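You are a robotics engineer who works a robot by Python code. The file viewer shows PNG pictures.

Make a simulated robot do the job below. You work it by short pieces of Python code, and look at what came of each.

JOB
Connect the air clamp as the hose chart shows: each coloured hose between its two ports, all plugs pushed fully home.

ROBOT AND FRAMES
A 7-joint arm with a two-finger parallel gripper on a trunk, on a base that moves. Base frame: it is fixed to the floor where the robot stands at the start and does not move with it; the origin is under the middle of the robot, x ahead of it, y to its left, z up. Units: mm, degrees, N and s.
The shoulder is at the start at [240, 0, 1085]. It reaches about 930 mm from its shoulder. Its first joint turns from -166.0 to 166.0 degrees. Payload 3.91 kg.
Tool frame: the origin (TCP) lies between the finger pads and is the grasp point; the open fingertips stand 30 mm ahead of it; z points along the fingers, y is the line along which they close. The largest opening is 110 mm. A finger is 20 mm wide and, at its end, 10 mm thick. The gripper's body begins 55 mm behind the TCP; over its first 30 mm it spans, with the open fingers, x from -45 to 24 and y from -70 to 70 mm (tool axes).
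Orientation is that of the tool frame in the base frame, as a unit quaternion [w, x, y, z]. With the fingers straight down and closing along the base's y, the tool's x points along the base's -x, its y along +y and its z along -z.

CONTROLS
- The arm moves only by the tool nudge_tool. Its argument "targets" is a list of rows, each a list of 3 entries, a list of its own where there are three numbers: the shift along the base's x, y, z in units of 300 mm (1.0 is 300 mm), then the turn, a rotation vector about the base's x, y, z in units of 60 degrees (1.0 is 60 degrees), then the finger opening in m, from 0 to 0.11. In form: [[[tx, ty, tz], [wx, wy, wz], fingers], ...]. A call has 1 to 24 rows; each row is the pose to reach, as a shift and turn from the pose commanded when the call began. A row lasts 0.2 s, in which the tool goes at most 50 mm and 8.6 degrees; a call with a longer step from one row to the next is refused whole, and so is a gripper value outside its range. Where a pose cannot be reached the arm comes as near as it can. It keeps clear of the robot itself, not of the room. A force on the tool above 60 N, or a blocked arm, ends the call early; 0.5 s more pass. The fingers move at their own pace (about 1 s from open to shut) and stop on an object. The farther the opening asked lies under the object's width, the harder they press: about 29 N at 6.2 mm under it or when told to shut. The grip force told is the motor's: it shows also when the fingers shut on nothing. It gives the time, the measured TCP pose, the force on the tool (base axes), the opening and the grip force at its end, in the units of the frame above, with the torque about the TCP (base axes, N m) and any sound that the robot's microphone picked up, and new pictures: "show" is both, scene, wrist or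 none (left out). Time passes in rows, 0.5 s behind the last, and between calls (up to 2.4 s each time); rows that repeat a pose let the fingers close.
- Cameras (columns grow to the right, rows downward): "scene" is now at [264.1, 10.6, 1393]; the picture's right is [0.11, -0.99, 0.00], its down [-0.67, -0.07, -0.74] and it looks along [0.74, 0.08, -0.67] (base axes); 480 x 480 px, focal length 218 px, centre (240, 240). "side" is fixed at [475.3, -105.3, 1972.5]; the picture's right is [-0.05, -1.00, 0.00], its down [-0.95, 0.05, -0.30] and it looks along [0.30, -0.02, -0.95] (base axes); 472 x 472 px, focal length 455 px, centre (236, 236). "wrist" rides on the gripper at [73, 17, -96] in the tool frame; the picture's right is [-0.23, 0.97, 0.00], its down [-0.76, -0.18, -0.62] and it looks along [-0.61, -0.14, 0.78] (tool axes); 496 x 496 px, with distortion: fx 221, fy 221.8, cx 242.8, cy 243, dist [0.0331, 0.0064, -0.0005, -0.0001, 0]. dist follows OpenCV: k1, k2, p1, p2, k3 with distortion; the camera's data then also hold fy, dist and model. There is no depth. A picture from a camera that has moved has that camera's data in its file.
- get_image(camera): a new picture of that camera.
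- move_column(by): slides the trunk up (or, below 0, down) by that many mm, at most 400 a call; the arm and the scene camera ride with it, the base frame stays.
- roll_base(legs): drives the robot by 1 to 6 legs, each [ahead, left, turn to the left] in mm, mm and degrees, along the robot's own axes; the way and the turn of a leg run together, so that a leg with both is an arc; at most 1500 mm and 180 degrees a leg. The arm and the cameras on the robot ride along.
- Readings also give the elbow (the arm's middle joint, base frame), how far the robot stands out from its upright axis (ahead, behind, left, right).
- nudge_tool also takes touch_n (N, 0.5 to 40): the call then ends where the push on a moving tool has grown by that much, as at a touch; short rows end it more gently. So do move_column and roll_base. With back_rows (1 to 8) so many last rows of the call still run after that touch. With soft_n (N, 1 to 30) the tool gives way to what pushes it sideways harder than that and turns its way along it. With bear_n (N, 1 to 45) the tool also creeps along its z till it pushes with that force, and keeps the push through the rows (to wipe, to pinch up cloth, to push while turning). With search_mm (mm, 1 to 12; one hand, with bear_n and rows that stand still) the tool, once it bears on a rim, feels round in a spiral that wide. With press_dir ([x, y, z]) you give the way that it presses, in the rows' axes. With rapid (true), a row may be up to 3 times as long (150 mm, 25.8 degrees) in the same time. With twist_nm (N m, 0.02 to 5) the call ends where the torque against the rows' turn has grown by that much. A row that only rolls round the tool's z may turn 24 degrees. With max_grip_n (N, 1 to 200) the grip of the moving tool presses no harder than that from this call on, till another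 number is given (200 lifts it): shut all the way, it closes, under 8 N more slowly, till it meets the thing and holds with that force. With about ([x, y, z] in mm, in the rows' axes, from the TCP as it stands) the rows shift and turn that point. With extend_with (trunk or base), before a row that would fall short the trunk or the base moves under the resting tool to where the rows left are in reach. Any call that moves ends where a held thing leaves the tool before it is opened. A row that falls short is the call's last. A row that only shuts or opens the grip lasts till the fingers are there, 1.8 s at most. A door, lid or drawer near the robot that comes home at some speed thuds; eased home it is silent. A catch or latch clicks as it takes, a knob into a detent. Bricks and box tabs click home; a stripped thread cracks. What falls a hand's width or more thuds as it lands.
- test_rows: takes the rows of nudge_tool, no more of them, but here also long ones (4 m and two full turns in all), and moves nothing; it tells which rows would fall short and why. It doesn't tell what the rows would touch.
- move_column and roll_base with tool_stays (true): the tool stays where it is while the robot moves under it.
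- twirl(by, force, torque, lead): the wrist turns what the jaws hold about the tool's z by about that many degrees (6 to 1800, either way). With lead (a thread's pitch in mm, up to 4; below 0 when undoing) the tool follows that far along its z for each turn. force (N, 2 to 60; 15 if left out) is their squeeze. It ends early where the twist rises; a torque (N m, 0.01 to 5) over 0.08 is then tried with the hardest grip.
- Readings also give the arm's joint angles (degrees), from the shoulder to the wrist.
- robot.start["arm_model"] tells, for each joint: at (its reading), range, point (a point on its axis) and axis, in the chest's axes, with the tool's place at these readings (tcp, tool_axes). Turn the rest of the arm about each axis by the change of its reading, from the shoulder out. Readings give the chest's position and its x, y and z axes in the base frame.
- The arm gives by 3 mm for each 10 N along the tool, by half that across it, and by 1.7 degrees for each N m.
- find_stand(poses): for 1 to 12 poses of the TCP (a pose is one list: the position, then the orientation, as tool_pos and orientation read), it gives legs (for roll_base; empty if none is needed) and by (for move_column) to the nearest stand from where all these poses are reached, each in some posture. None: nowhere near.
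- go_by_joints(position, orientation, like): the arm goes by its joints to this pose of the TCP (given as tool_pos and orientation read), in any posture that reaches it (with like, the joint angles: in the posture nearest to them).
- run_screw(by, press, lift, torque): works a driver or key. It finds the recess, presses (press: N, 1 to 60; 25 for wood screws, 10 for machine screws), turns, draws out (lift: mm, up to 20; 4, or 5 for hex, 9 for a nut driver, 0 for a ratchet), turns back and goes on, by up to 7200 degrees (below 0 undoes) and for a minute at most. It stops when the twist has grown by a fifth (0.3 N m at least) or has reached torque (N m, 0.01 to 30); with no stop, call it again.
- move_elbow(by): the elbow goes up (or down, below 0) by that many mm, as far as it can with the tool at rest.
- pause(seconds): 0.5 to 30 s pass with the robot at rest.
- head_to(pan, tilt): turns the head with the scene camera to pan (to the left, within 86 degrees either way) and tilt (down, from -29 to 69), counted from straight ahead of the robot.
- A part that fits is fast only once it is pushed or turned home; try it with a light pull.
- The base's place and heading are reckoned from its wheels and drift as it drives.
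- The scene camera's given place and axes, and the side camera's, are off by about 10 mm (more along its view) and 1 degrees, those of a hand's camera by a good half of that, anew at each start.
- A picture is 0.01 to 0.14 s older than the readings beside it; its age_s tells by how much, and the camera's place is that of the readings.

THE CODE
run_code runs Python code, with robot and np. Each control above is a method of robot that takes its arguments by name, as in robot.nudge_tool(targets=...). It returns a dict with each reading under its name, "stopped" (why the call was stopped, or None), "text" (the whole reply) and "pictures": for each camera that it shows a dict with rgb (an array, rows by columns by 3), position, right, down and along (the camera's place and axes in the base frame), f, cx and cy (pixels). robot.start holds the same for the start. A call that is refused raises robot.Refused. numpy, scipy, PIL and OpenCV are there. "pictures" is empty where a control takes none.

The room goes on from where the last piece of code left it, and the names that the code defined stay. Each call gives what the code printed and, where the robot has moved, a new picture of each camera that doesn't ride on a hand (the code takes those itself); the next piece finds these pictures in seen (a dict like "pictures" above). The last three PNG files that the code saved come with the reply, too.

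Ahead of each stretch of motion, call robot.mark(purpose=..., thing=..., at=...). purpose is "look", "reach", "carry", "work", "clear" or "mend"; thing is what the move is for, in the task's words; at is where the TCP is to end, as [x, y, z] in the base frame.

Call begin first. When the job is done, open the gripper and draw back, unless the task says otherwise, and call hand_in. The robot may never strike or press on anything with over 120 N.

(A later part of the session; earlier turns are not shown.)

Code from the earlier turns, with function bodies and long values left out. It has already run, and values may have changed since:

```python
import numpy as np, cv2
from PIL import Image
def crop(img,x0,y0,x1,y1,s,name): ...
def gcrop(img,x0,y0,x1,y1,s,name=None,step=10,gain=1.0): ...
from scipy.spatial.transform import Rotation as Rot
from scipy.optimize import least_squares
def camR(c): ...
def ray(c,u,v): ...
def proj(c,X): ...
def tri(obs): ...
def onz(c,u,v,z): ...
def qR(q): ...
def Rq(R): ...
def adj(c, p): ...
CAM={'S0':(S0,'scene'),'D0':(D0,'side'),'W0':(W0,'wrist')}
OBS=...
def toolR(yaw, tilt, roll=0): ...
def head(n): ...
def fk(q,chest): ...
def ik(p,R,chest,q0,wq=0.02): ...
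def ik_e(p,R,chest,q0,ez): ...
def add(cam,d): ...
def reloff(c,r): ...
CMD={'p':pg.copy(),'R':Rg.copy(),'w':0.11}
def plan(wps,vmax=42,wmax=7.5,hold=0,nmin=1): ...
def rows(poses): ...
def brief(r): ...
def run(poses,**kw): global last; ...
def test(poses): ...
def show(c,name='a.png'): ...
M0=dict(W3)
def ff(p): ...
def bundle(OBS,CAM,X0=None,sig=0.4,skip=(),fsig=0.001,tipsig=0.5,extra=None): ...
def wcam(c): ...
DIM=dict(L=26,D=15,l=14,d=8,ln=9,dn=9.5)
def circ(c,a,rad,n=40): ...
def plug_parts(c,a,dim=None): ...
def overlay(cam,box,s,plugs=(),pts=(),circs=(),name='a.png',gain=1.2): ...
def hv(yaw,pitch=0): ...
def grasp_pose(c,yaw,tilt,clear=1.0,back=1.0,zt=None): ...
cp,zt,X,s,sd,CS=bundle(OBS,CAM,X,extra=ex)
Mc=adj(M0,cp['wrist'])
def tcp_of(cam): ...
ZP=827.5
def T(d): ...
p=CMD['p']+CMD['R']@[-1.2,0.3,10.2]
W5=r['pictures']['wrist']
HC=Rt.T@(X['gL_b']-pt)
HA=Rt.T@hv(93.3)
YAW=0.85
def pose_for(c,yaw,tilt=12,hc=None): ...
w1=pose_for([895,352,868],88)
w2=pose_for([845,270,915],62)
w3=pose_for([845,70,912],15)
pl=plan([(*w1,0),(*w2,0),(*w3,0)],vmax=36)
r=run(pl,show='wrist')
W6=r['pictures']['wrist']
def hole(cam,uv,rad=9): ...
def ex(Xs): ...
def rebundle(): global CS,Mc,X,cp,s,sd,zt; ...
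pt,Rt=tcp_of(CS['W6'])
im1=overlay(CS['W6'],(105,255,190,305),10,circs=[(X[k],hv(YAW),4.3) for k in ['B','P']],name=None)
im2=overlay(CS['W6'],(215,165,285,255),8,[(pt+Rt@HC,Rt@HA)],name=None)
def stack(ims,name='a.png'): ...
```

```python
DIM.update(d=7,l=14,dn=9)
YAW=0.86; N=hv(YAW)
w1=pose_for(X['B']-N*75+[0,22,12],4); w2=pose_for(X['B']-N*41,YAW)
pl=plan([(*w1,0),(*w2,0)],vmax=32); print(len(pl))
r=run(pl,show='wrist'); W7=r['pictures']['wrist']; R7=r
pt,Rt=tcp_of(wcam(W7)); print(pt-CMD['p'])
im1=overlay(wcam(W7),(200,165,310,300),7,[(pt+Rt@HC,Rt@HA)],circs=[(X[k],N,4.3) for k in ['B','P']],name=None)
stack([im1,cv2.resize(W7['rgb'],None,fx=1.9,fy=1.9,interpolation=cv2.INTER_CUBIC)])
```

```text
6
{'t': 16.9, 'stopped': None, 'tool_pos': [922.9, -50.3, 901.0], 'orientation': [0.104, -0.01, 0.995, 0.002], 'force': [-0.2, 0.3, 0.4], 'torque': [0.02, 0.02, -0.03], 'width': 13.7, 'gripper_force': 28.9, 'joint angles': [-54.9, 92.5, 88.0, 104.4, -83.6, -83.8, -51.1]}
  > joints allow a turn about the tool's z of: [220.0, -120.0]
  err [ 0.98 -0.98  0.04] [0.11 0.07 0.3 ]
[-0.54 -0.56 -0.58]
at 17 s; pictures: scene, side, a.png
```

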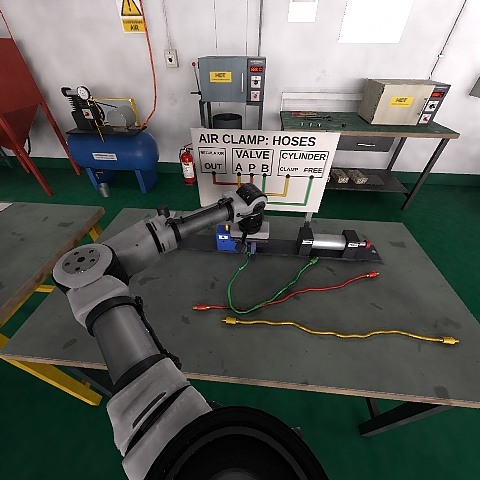

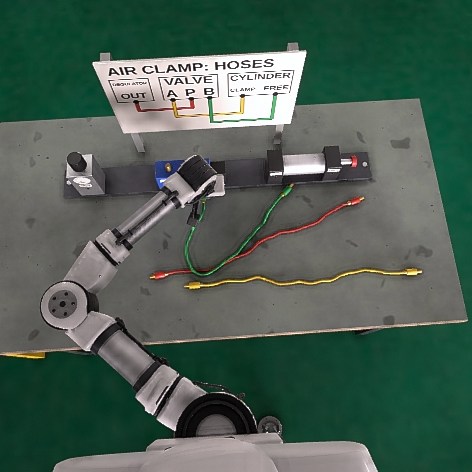

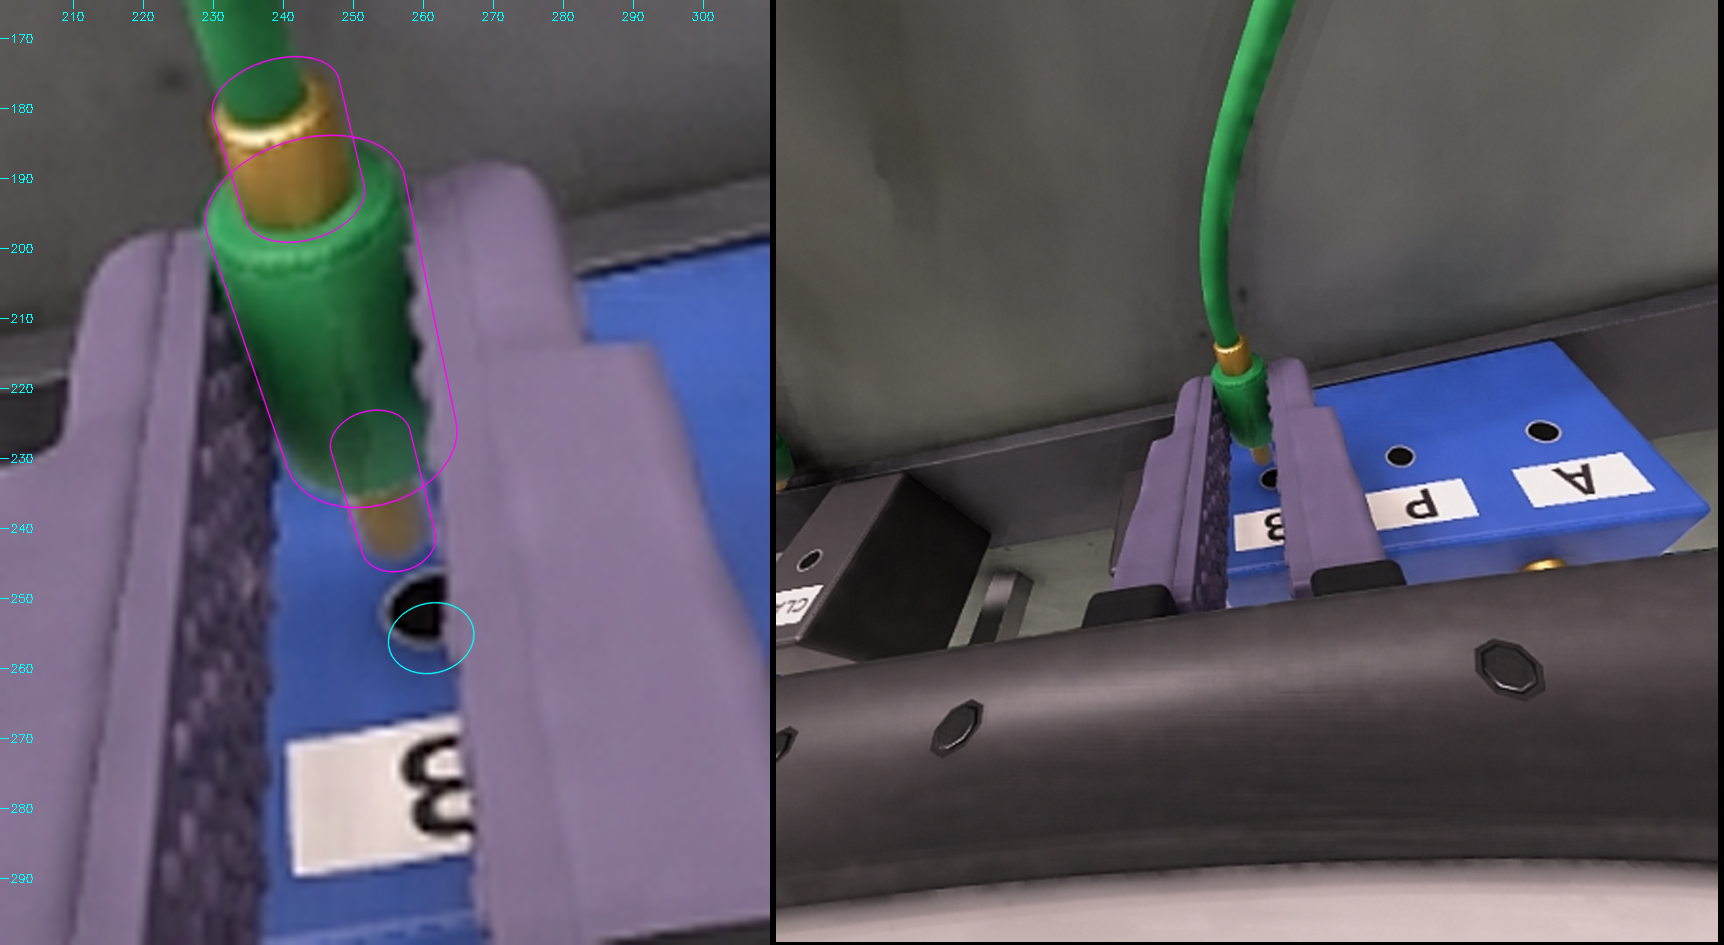

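```python
CAM['W7']=(W7,'wrist')
for k in ['A','P','CL']:
    uv=proj(wcam(W7),X[k]); h=hole(W7,uv+[0,-3],14 if k!='CL' else 9); print(k,uv,np.array(h[0]),h[1:]); OBS[k]['W7']=h[0]
OBS['B']['W7']=(260.6,251.6)
rebundle()
c7=CS['W7']; pt,Rt=tcp_of(c7); print('tcp-cmd',pt-CMD['p'],np.degrees(Rot.from_matrix(Rt@CMD['R'].T).as_rotvec()))
for k in ['A','P','B','CL']: print(k,proj(c7,X[k])-OBS[k]['W7'])
print('port - tip',X['B']-(pt+Rt@(HC+HA*27)),'axis',Rt@HA)
im1=overlay(c7,(220,165,290,275),8,[(pt+Rt@HC,Rt@HA)],circs=[(X[k],N,4.3) for k in ['B','P']],name=None)
im2=overlay(c7,(310,210,425,260),8,circs=[(X[k],N,4.3) for k in ['A','P']],name=None)
im3=overlay(c7,(0,270,50,340),8,circs=[(X[k],N,4.3) for k in ['CL']],name=None)
stack([im1,np.vstack([im2,np.pad(im3,((0,0),(0,im2.shape[1]-im3.shape[1]),(0,0)))])])
```

```text
A [403.09 231.34] [403.46 226.68] (np.float64(16.0), np.float64(9.5))
P [327.98 244.07] [328.1  239.78] (np.float64(13.125), np.float64(9.25))
CL [ 19.12 297.16] [ 17.3  294.46] (np.float64(10.125), np.float64(8.75))
cost 36.2 419 wrist [-2.57  0.52 17.83 -0.3   0.16 -0.03] zt 827.2462436118076
   OUT [962.7 246.8 874.5] [1.  0.9 1.3]
   A [965.3  42.1 874.7] [0.9 0.7 1.1]
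   P [965.9  -3.  874.7] [0.9 0.6 1.1]
   B [966.5 -48.2 874.7] [0.9 0.7 1.1]
   CL [ 969.  -242.8  874.6] [1.2 1.  1.2]
   CR [ 971.  -392.9  874.6] [1.4 1.3 1.2]
normal yaw 0.7392934471277135
tcp-cmd [ 0.67 -0.68  0.38] [0.07 0.04 0.1 ]
A [0.02 0.09]
P [-0.09  0.09]
B [0.09 0.02]
CL [ 0.01 -0.03]
port - tip [12.43  1.08 -1.19] axis [ 1.    0.01 -0.  ]
at 17 s; pictures: a.png
```

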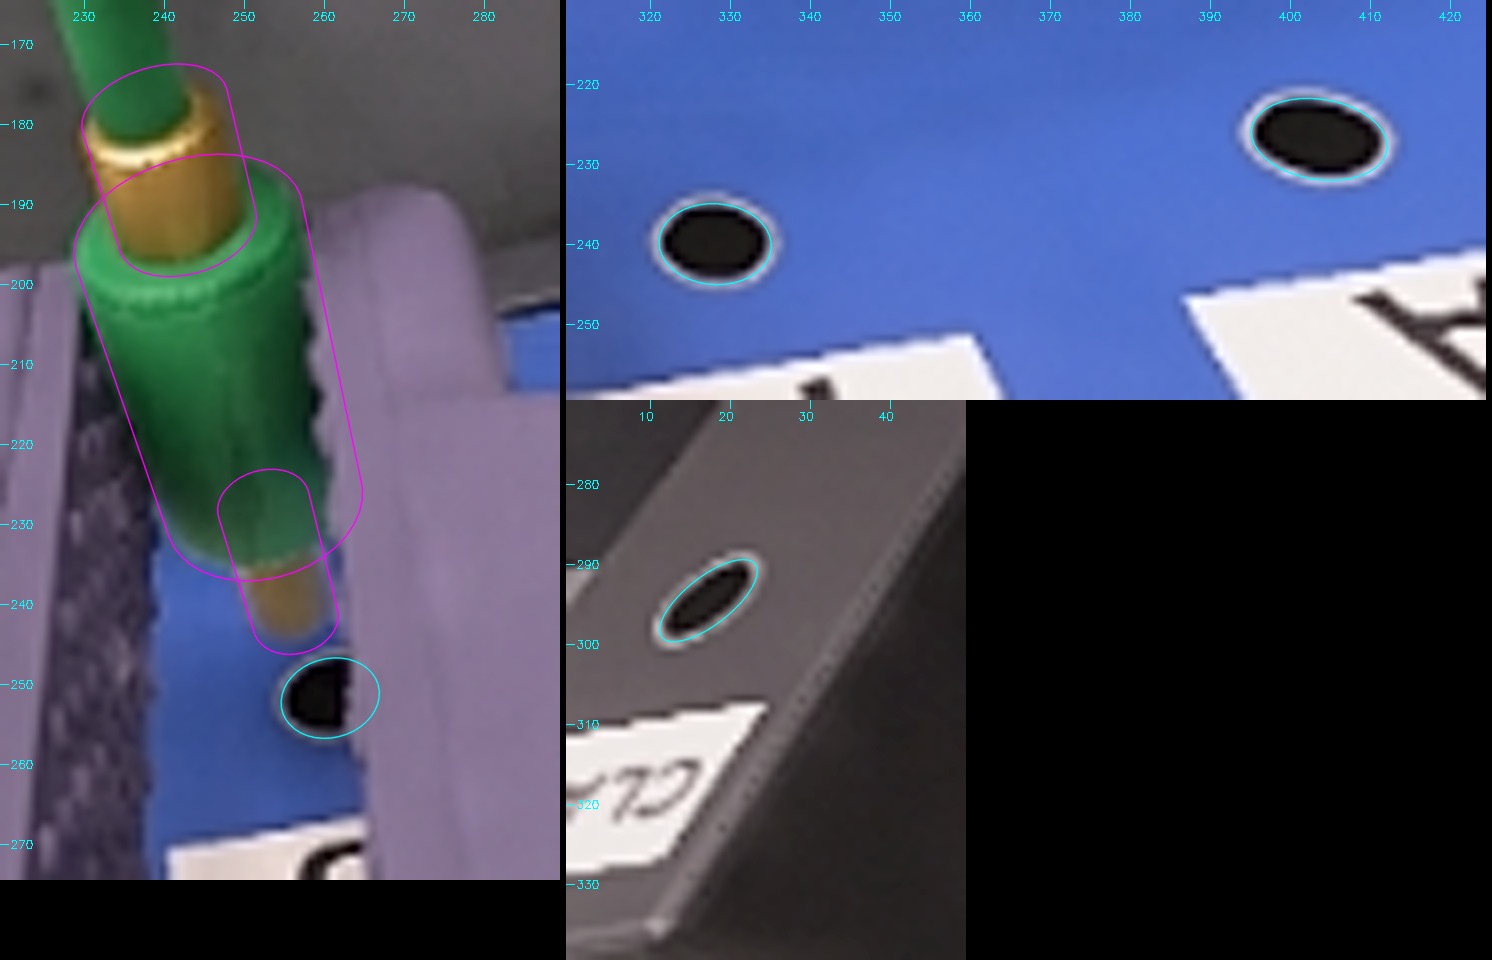

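```python
YAW=0.75; N=hv(YAW); LAT=np.array([-N[1],N[0],0]); UP=np.array([0,0,1.])
p0=CMD['p']+LAT*1.2-UP*0.8; Rk=CMD['R'].copy(); pref=p0.copy()
ds=[4,8]+list(np.arange(9.5,27.6,1.5))
robot.mark(purpose='work',thing='green hose plug into valve port B',at=(p0+N*26.5).tolist())
r=run([(p0+N*d,Rk,0) for d in ds],touch_n=5,show='wrist'); W8=r['pictures']['wrist']
def locate(cam,keys,rad=14):
    # camera pose from the visible holes (rotation kept near the reading)
    c=wcam(cam); uv={}
    for k in keys:
        uv[k]=np.array(hole(cam,proj(c,X[k]),rad)[0])
    def f(p):
        cc=adj(c,p); return np.r_[np.concatenate([(proj(cc,X[k])-uv[k])/0.2 for k in keys]),p/[1,1,1,.15,.15,.15]]
    s_=least_squares(f,np.zeros(6)); return adj(c,s_.x),s_.x,s_.cost
c8,dp,cost=locate(W8,['A','P']); pt,Rt=tcp_of(c8); print(dp,cost)
d=X['B']-(pt+Rt@(HC+HA*27)); print('port - tip (along,lat,up)',d@N,d@LAT,d@UP)
im1=overlay(c8,(200,165,310,300),7,[(pt+Rt@HC,Rt@HA)],circs=[(X[k],N,4.3) for k in ['B','P']],name=None)
stack([im1,cv2.resize(W8['rgb'],None,fx=1.9,fy=1.9,interpolation=cv2.INTER_CUBIC)])
```

```text
{'t': 19.4, 'stopped': "stopped in row 9: the force on the tool changed by as much as was asked; the commanded pose now lies on the row's line, as far along as the tool got", 'tool_pos': [937.9, -49.7, 900.8], 'orientation': [0.106, -0.007, 0.994, 0.0], 'force': [0.5, -3.0, 1.9], 'torque': [-0.02, -0.07, -0.1], 'width': 13.7, 'gripper_force': 29.1, 'joint angles': [-53.5, 91.7, 88.4, 101.3, -83.0, -83.2, -49.2]}
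  > joints allow a turn about the tool's z of: [220.0, -130.0]
  > stopped in row 9: the force on the tool changed by as much as was asked; the commanded pose now lies on the row's line, as far along as the tool got
  err [-11.5   -1.94   0.64] [-0.08 -0.17 -0.06]
[-0.14  0.44 -0.36  0.02 -0.01 -0.01] 0.20807762390044585
port - tip (along,lat,up) -2.6337904152558393 -0.32836519157576693 -0.4273745177526962
at 19 s; pictures: scene, side, a.png
```

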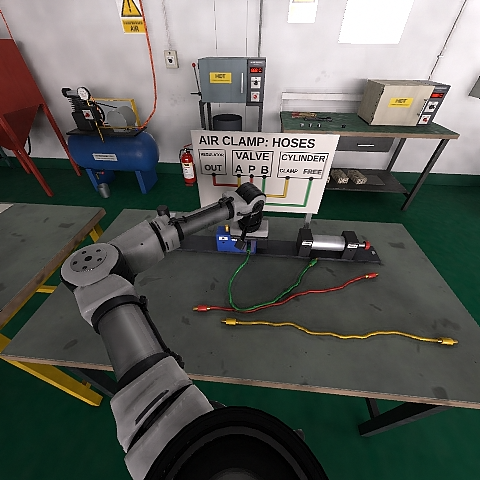

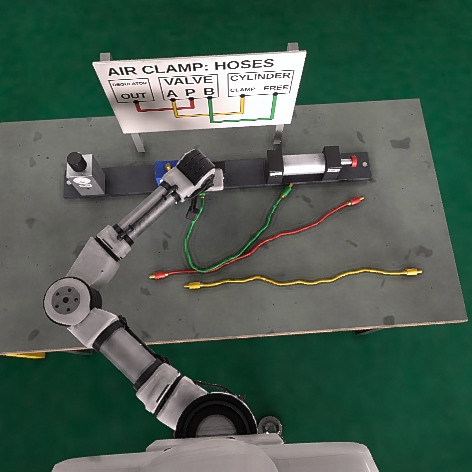

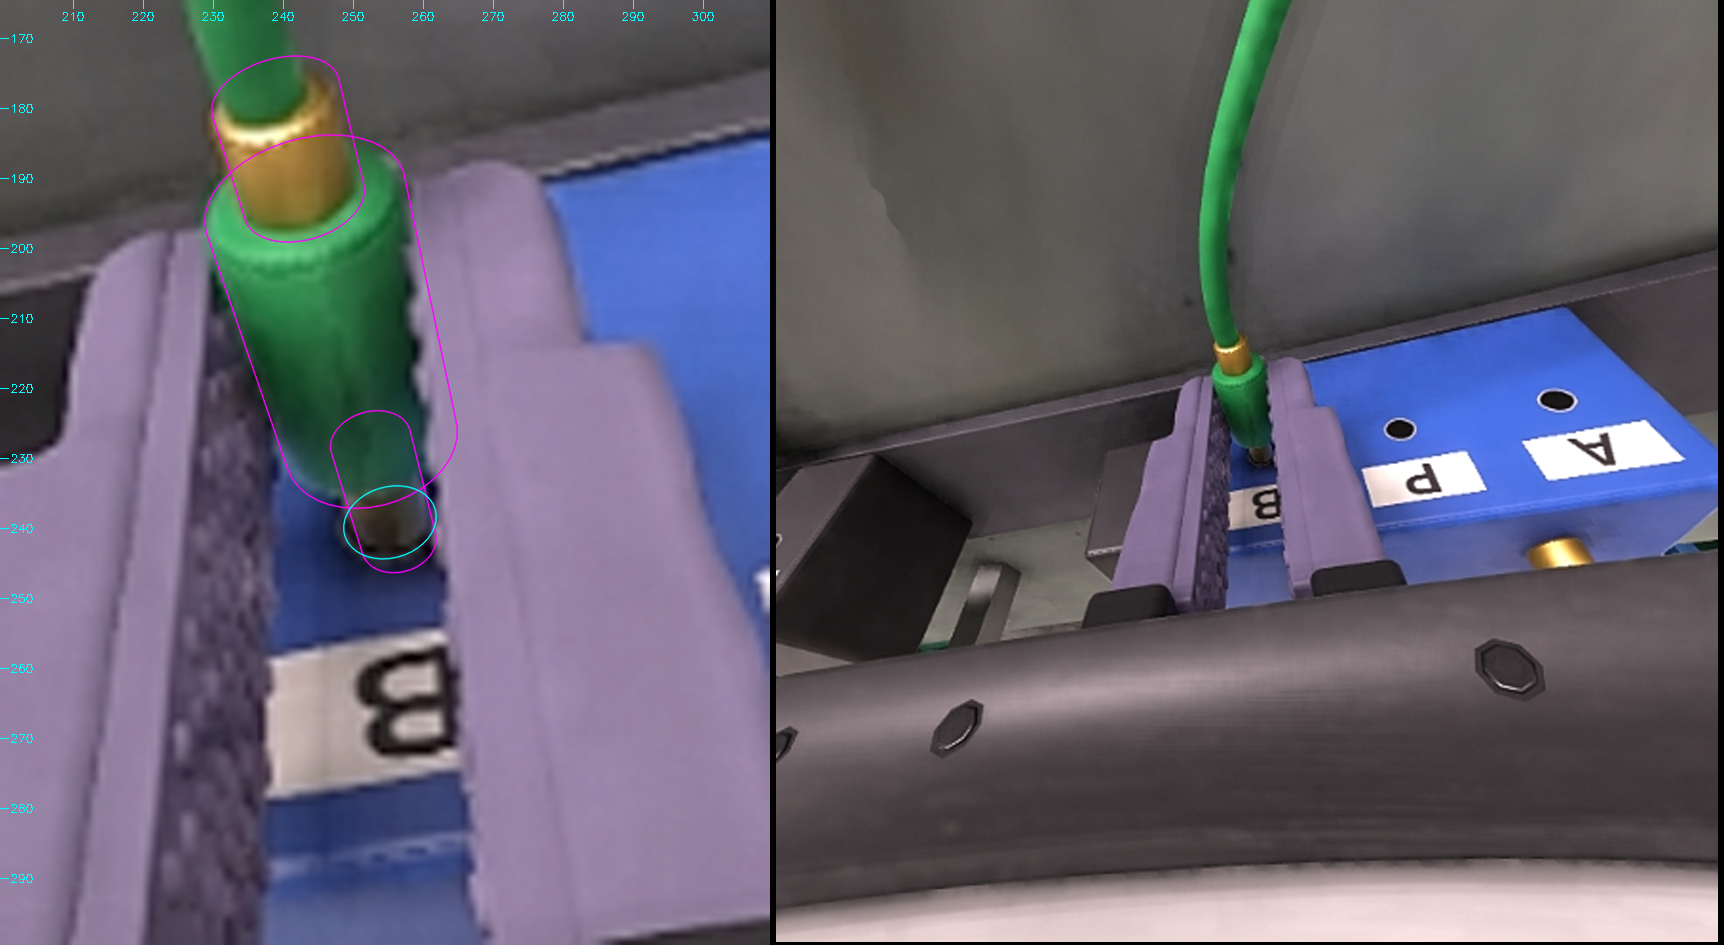

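```python
CMD['p']=p0+N*15.1; CMD['R']=Rk.copy()
p1=CMD['p']-LAT*0.5+UP*0.3
ds=list(np.arange(1.5,16.6,1.5))
r=run([(p1+N*d,Rk,0) for d in ds],touch_n=22,show='wrist'); W9=r['pictures']['wrist']
def report(W,port,keys,name='a.png'):
    c,dp,cost=locate(W,keys); pt,Rt=tcp_of(c); print('loc',dp,cost,'tcp',pt)
    d=X[port]-(pt+Rt@(HC+HA*(DIM['L']/2+DIM['l']))); print('port - tip (along,lat,up)',round(d@N,2),round(d@LAT,2),round(d@UP,2),'axis',(Rt@HA).round(3).tolist())
    im1=overlay(c,(200,165,310,300),7,[(pt+Rt@HC,Rt@HA)],circs=[(X[k],N,4.3) for k in set([port]+list(keys))],name=None)
    stack([im1,cv2.resize(W['rgb'],None,fx=1.9,fy=1.9,interpolation=cv2.INTER_CUBIC)],name)
    return np.array([d@N,d@LAT,d@UP])
report(W9,'B',['A','P'])
```

```text
{'t': 22.0, 'stopped': None, 'tool_pos': [948.0, -49.9, 901.1], 'orientation': [0.097, -0.006, 0.995, 0.0], 'force': [-11.9, -0.3, 1.1], 'torque': [-0.04, 0.29, -0.02], 'width': 13.7, 'gripper_force': 29.3, 'joint angles': [-51.7, 91.6, 88.3, 98.0, -83.6, -83.9, -47.6]}
  > joints allow a turn about the tool's z of: [220.0, -130.0]
  > heard: snap
  err [-5.51 -1.69  0.64] [-0.08  0.86 -0.18]
loc [-0.23  0.38 -0.85  0.01 -0.03 -0.01] 0.56588424895772 tcp [948.28 -48.37 901.2 ]
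port - tip (along,lat,up) -12.9 -0.31 -0.6 axis [1.0, 0.009, -0.017]
at 22 s; pictures: scene, side, a.png
```

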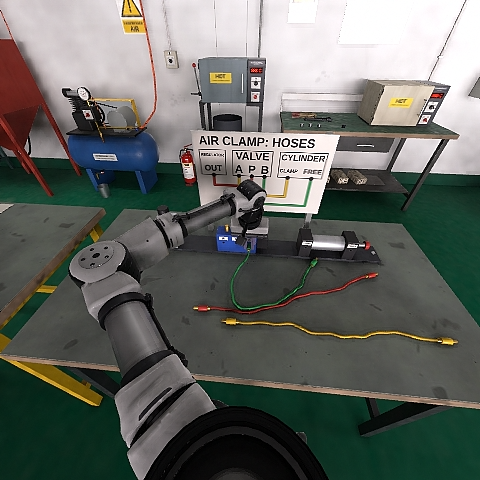

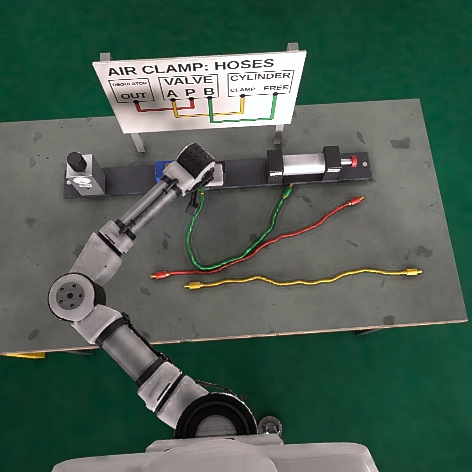

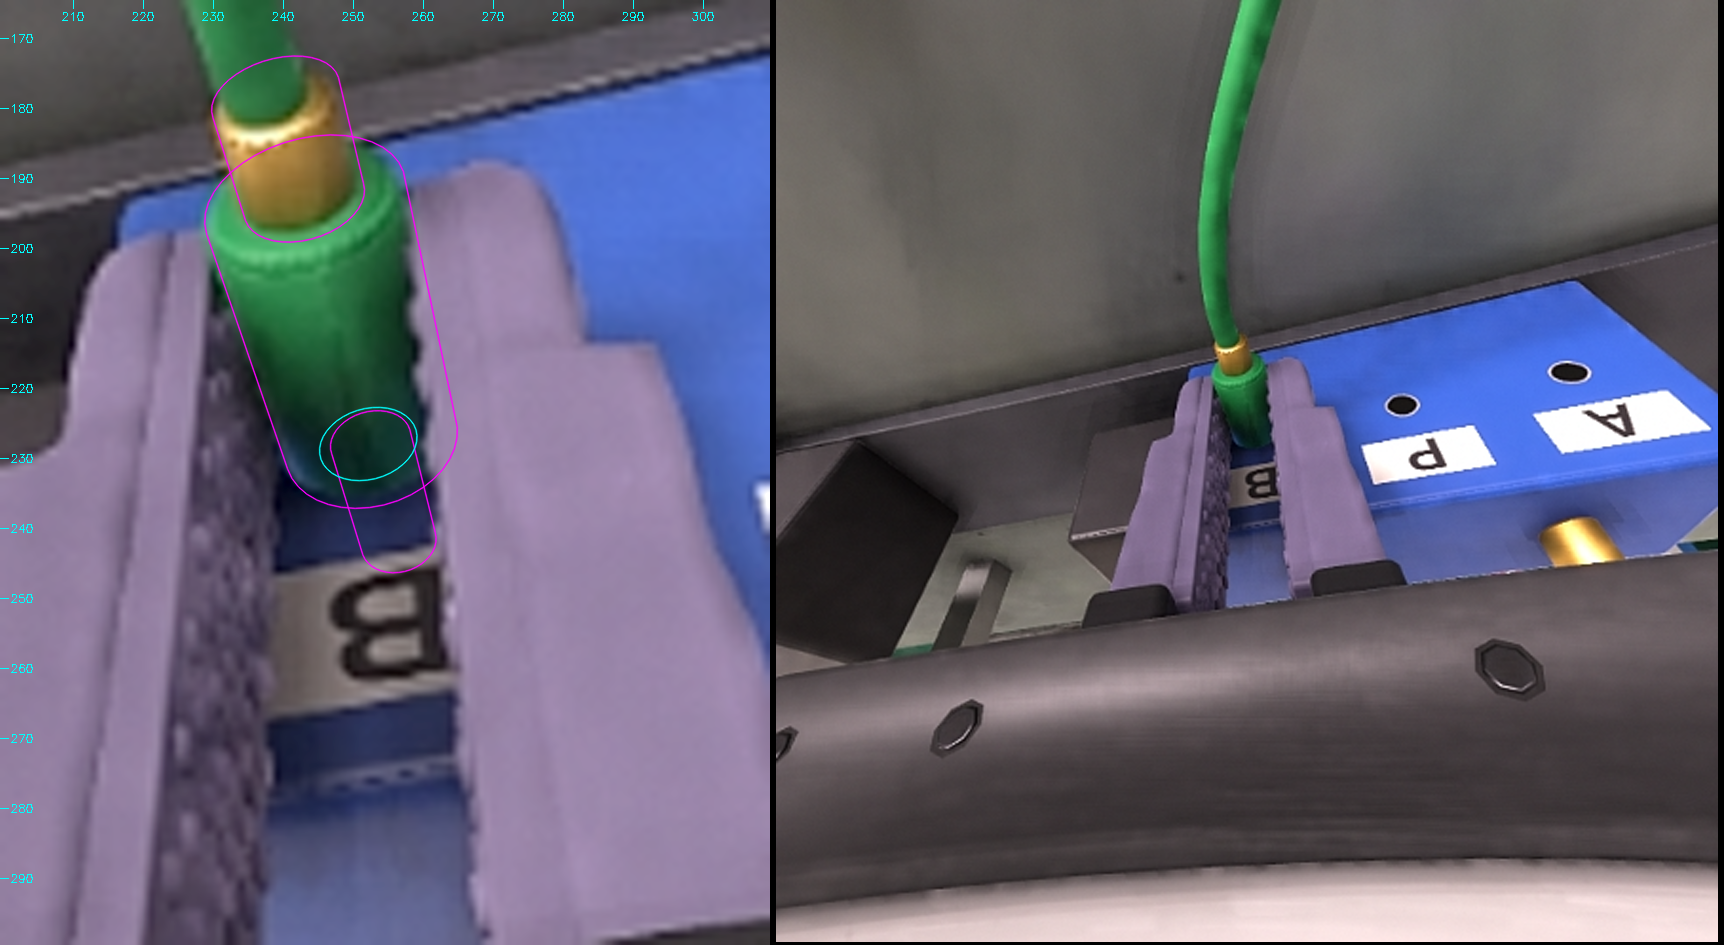

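```python
p2=CMD['p'].copy()
r=run([(p2+N*d,Rk,0) for d in [2,4]],show='wrist'); W10=r['pictures']['wrist']
report(W10,'B',['A','P'])
```

```text
{'t': 22.6, 'stopped': None, 'tool_pos': [949.4, -49.8, 902.2], 'orientation': [0.095, -0.007, 0.995, 0.001], 'force': [-20.3, -0.8, 0.0], 'torque': [-0.04, 0.37, -0.06], 'width': 13.7, 'gripper_force': 28.3, 'joint angles': [-51.4, 91.5, 88.3, 97.4, -83.8, -84.1, -47.3]}
  > joints allow a turn about the tool's z of: [220.0, -140.0]
  err [-8.11 -1.64  1.74] [ 0.02  1.09 -0.05]
loc [ 0.1  -0.2  -0.24 -0.01 -0.01 -0.  ] 0.0640312780896151 tcp [949.65 -48.39 901.24]
port - tip (along,lat,up) -14.18 -0.32 -0.53 axis [1.0, 0.01, -0.021]
at 23 s; pictures: scene, side, a.png
```

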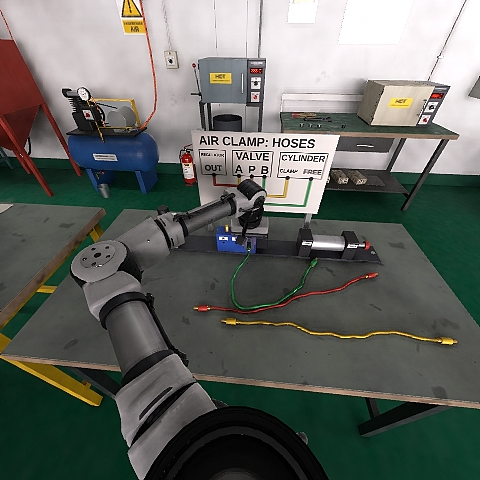

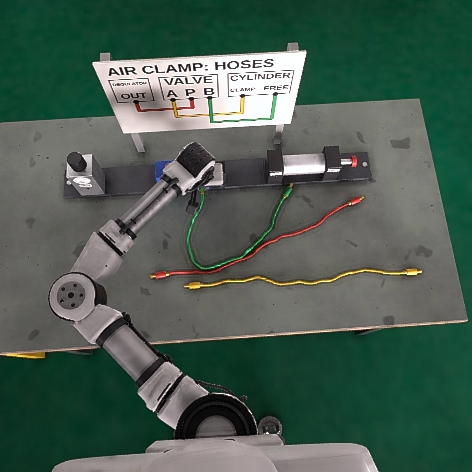

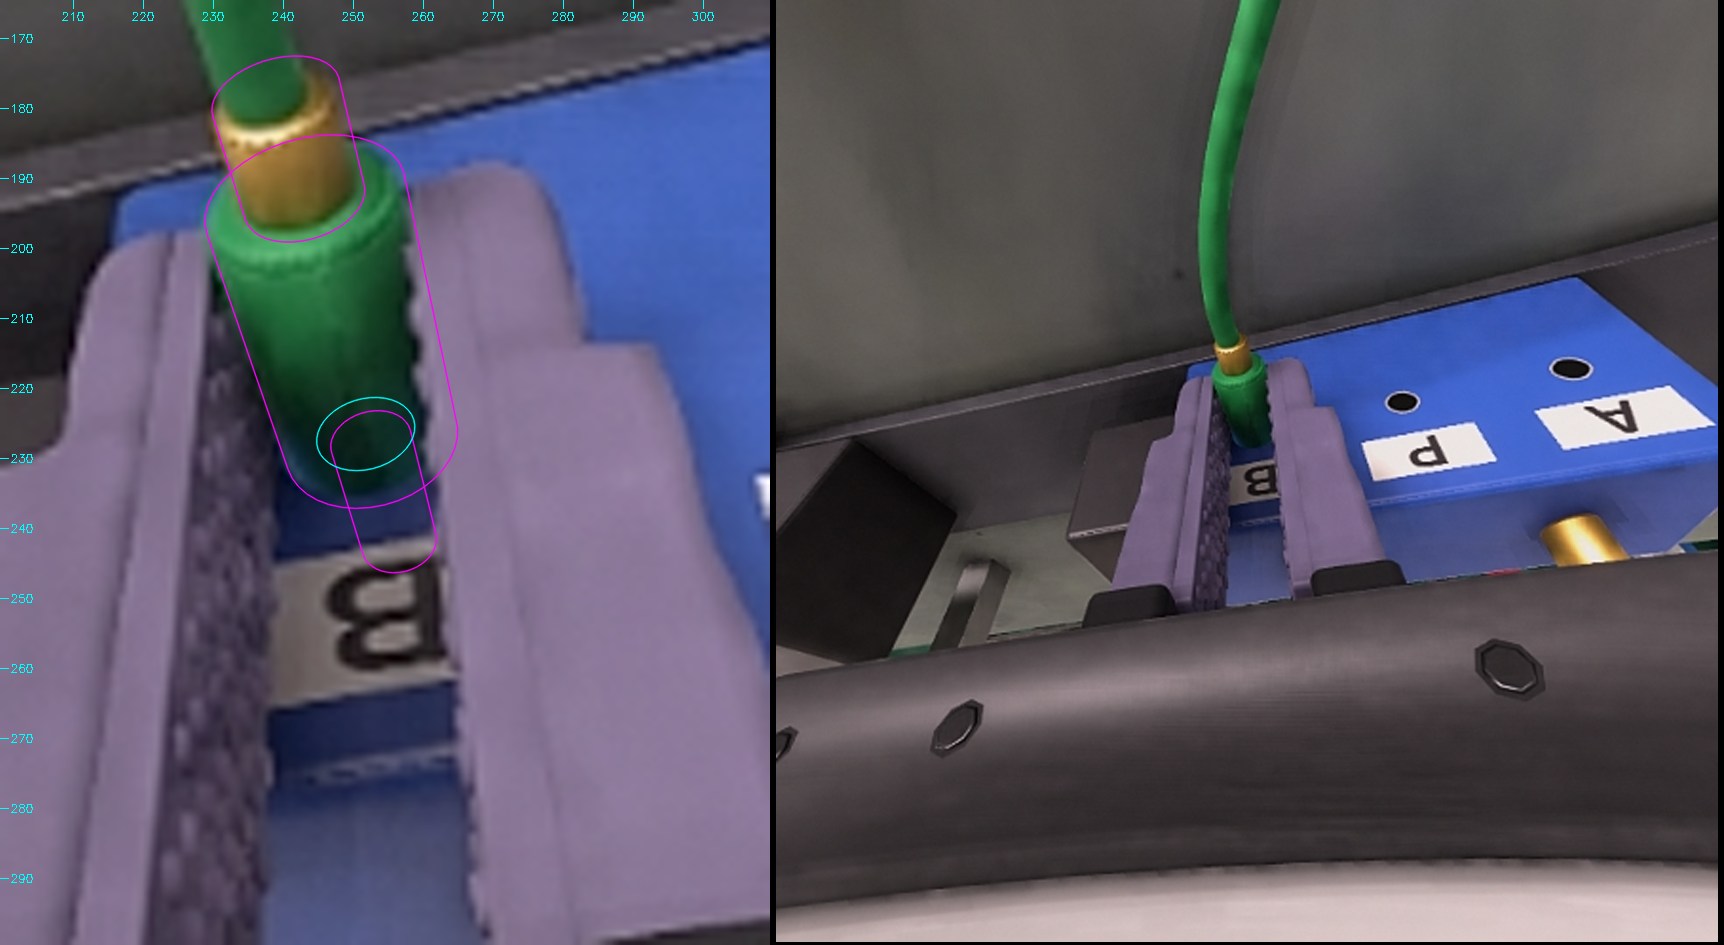

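```python
p3=CMD['p'].copy()
r=run([(p3-N*d,Rk,0) for d in [5,9,11,12.5]],show='wrist'); W11=r['pictures']['wrist']
report(W11,'B',['A','P'])
```

```text
{'t': 23.9, 'stopped': None, 'tool_pos': [946.3, -49.4, 900.5], 'orientation': [0.11, -0.006, 0.994, -0.002], 'force': [12.3, -5.4, 0.5], 'torque': [-0.14, -0.31, -0.16], 'width': 13.7, 'gripper_force': 29.4, 'joint angles': [-52.9, 91.2, 88.0, 99.8, -82.2, -83.0, -48.2]}
  > joints allow a turn about the tool's z of: [220.0, -130.0]
  err [ 1.29 -1.08  0.04] [-0.3  -0.63 -0.2 ]
loc [-0.03  1.12  0.06  0.05  0.   -0.03] 0.7222069925543432 tcp [947.24 -48.11 900.42]
port - tip (along,lat,up) -12.64 -0.37 -0.77 axis [1.0, 0.006, 0.013]
at 24 s; pictures: scene, side, a.png
```

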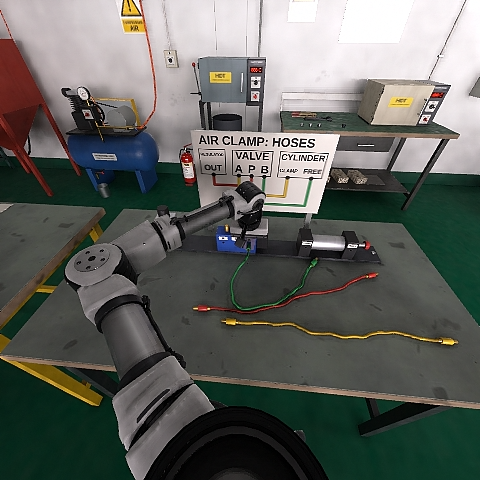

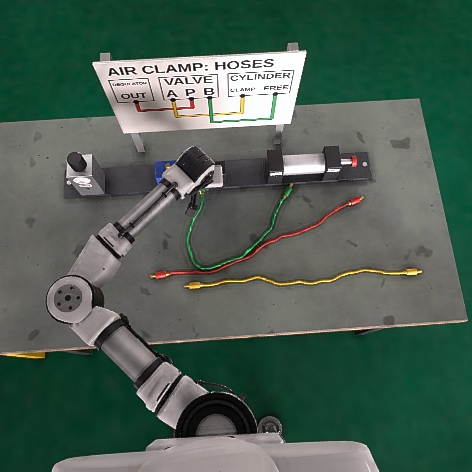

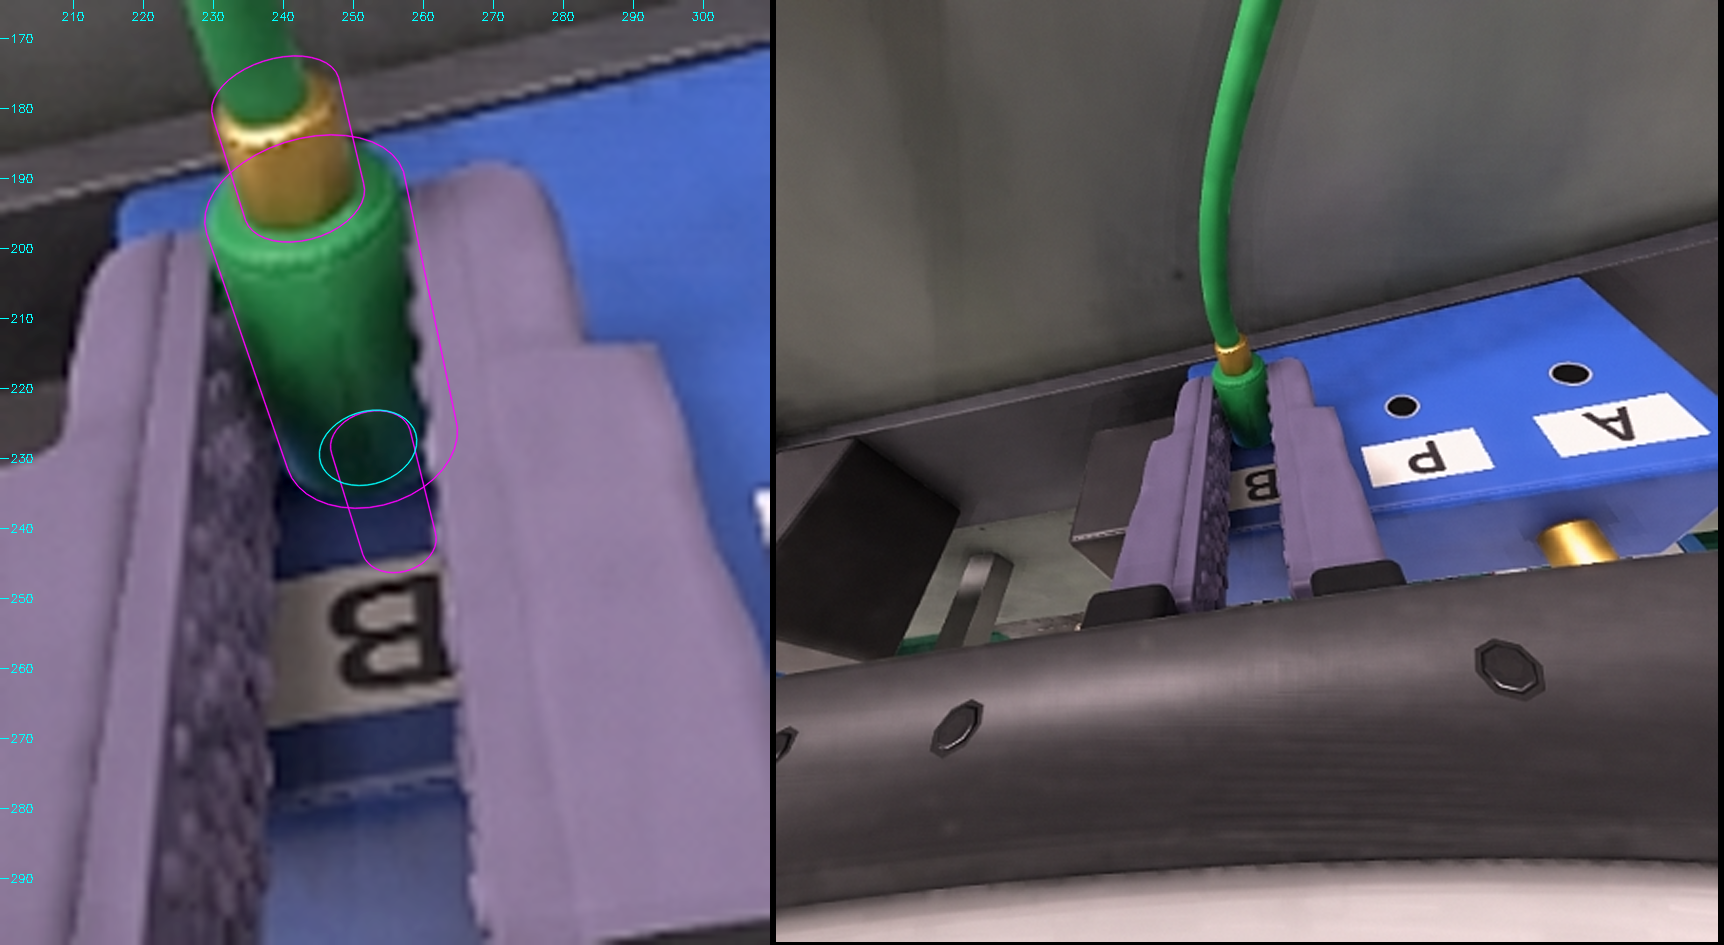

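```python
p4=CMD['p'].copy()-LAT*0.3
r=run([(p4+N*d,Rk,0) for d in [5,10,12.5,12.5,12.5,9,6.5]],show='wrist'); W12=r['pictures']['wrist']
report(W12,'B',['A','P'])
```

```text
{'t': 25.7, 'stopped': None, 'tool_pos': [949.0, -48.5, 901.3], 'orientation': [0.1, -0.007, 0.995, 0.0], 'force': [-4.5, -3.4, -0.7], 'torque': [-0.05, 0.15, -0.04], 'width': 13.7, 'gripper_force': 28.9, 'joint angles': [-51.9, 92.2, 88.4, 98.2, -84.0, -83.4, -47.6]}
  > joints allow a turn about the tool's z of: [220.0, -130.0]
  err [-2.51  0.04  0.84] [-0.09  0.52 -0.06]
loc [ 0.08 -0.84  0.03 -0.04  0.    0.03] 0.41662754106996386 tcp [949.25 -48.31 901.05]
port - tip (along,lat,up) -14.01 -0.28 -0.63 axis [1.0, 0.008, -0.011]
at 26 s; pictures: scene, side, a.png
```

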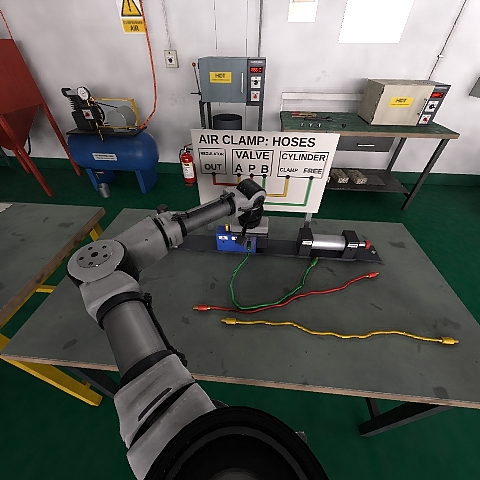

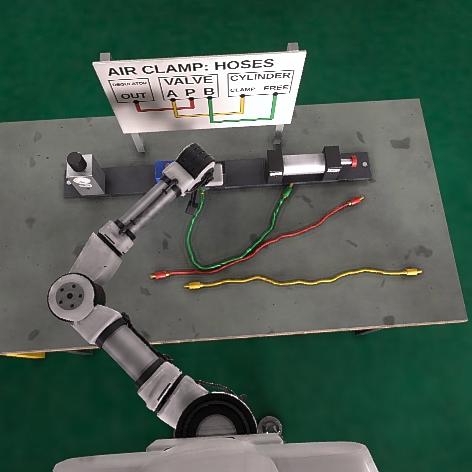

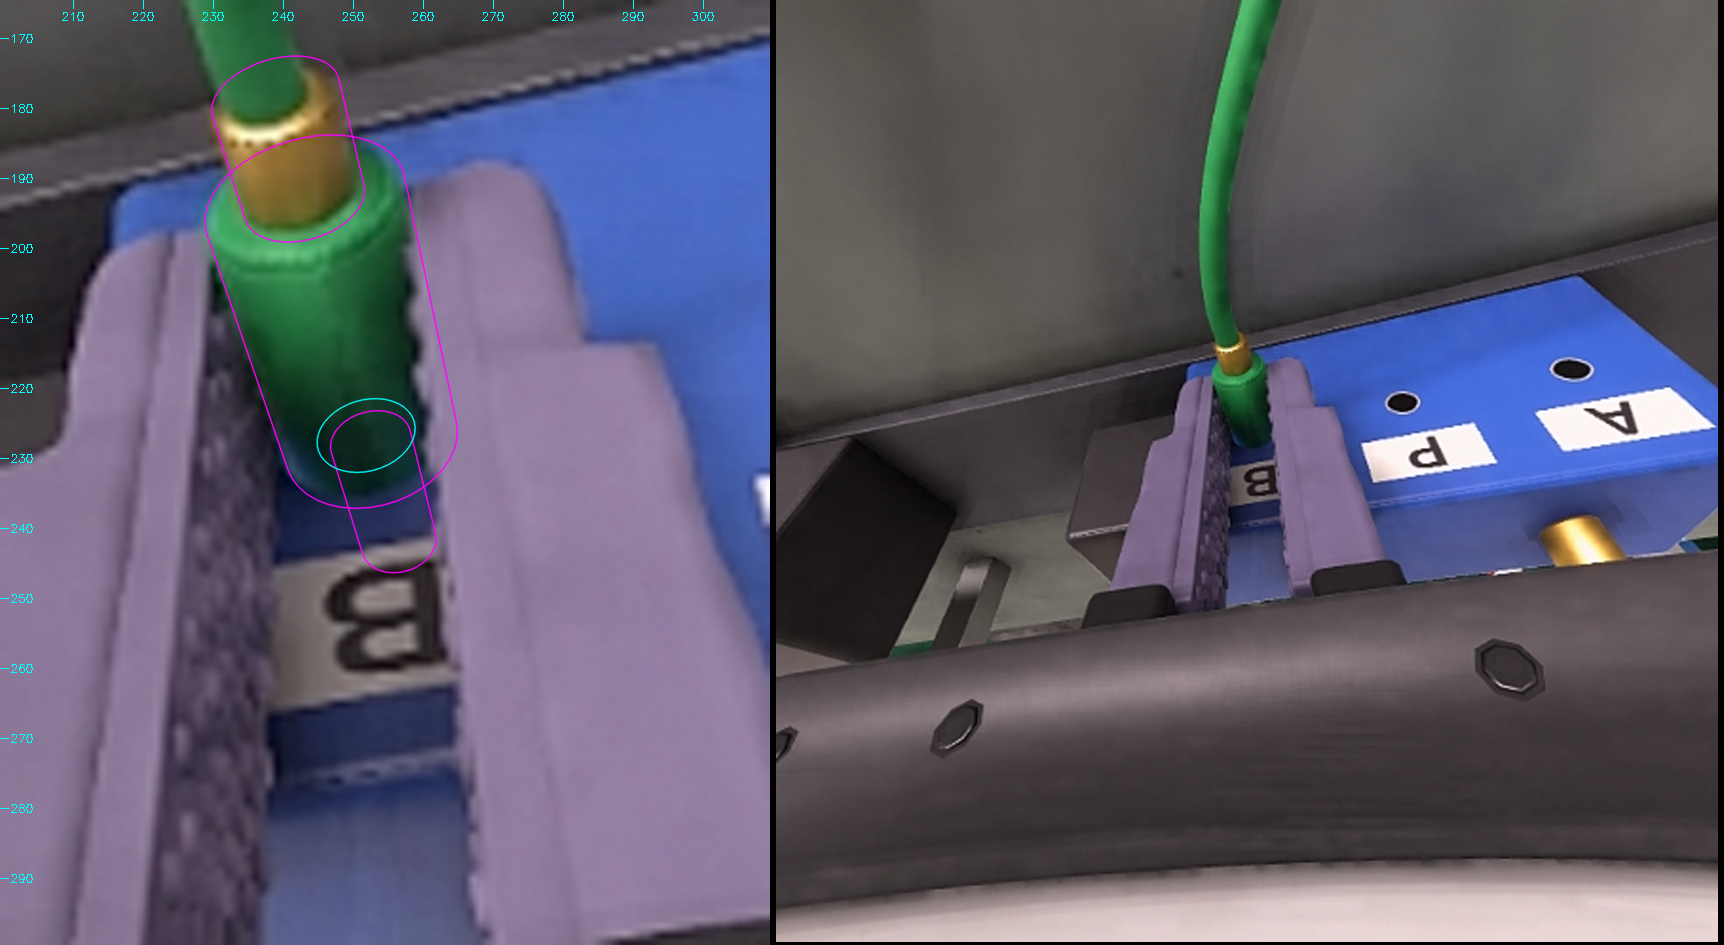

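```python
def fixed():
    return adj(seen['scene'],cp['scene']),dict(CS['D0'],rgb=seen['side']['rgb'])
Sx,Dx=fixed()
im1=overlay(Dx,(255,160,375,225),9,pts=[X['CL'],X['CR']],name=None)
im2=overlay(Sx,(285,232,395,292),9,pts=[X['CL'],X['CR']],name=None)
Image.fromarray(np.vstack([im1,np.pad(im2,((0,0),(0,im1.shape[1]-im2.shape[1]),(0,0)))])).save('a.png')
```

```text
at 26 s; pictures: a.png
```

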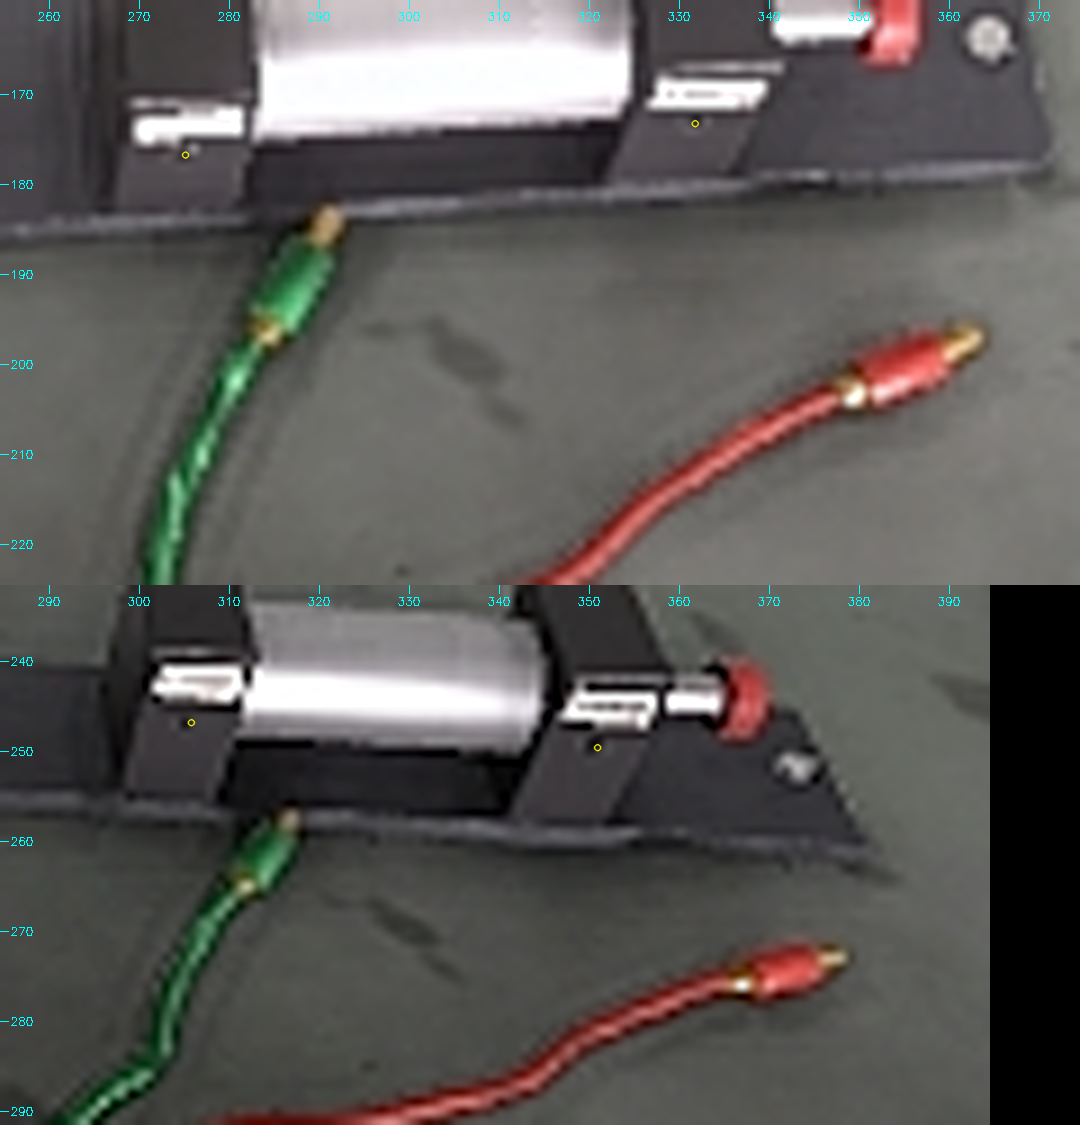

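```python
gt=onz(Dx,291.7,182.7,ZP); gb=onz(Dx,287.3,191.3,ZP); gn=onz(Dx,284.2,196.3,ZP)
print(gt,gb,gn,onz(Sx,317.3,256.8,ZP),onz(Sx,314.3,261.8,ZP),onz(Sx,311.8,265.2,ZP))
print('heading',np.degrees(np.arctan2(*(gt-gn)[[1,0]])))
def onface(c,u,v,k='P'):
    o,d=ray(c,u,v); return o+d*((X[k]-o)@N)/(d@N)
print('cyl block top corner',onface(CS['W7'],11,335.3,'CL'))
pG,RG=grasp_pose(gb,-26,16)
pc=CMD['p']-N*1.5; Rc=CMD['R']
robot.mark(purpose='clear',thing='green hose plug at valve port B',at=(pc-Rc[:,2]*38).tolist())
r=run([(pc,Rc,0.0),(pc,Rc,0.028),(pc-Rc[:,2]*14,Rc,0.028)])
robot.mark(purpose='reach',thing='green hose, other plug',at=pG.tolist())
pl=plan([(pc-Rc[:,2]*40-LAT*12,Rc,0.030),(np.array([925,-170,945.]),toolR(-12,14),0.034),(pG-RG[:,2]*55,RG,0.034)],vmax=38); print(len(pl))
r=run(pl,show='wrist'); W13=r['pictures']['wrist']
overlay(wcam(W13),(0,0,496,496),2,[(gb,hv(-32))],circs=[(X[k],N,4.3) for k in ['CL','CR','B']],name='a.png');
```

```text
[ 969.85 -292.73  827.5 ] [ 945.27 -278.45  827.5 ] [ 931.2  -268.76  827.5 ] [ 971.55 -293.24  827.5 ] [ 946.1  -278.96  827.5 ] [ 929.3  -268.06  827.5 ]
heading -31.79908752016091
cyl block top corner [ 968.75 -223.57  907.77]
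{'t': 27.3, 'stopped': None, 'tool_pos': [946.4, -49.6, 915.5], 'orientation': [0.105, -0.007, 0.994, 0.001], 'force': [0.2, -0.3, -0.9], 'torque': [0.01, 0.0, -0.02], 'width': 27.5, 'gripper_force': 0.1, 'joint angles': [-52.3, 92.9, 87.1, 99.0, -84.4, -84.3, -48.0]}
  > joints allow a turn about the tool's z of: [220.0, -130.0]
  err [-0.7  -1.    1.35] [ 0.03 -0.06 -0.05]
8
{'t': 29.5, 'stopped': None, 'tool_pos': [925.9, -268.7, 903.8], 'orientation': [0.135, 0.222, 0.965, -0.03], 'force': [0.1, -0.5, -0.6], 'torque': [0.01, -0.01, 0.01], 'width': 34.6, 'gripper_force': 0.0, 'joint angles': [-30.6, 91.3, 88.4, 99.4, -80.5, -79.8, -43.8]}
  > joints allow a turn about the tool's z of: [210.0, -130.0]
  err [ 1.6  -0.48 -1.58] [0.15 0.04 0.11]
at 30 s; pictures: scene, side, a.png
```

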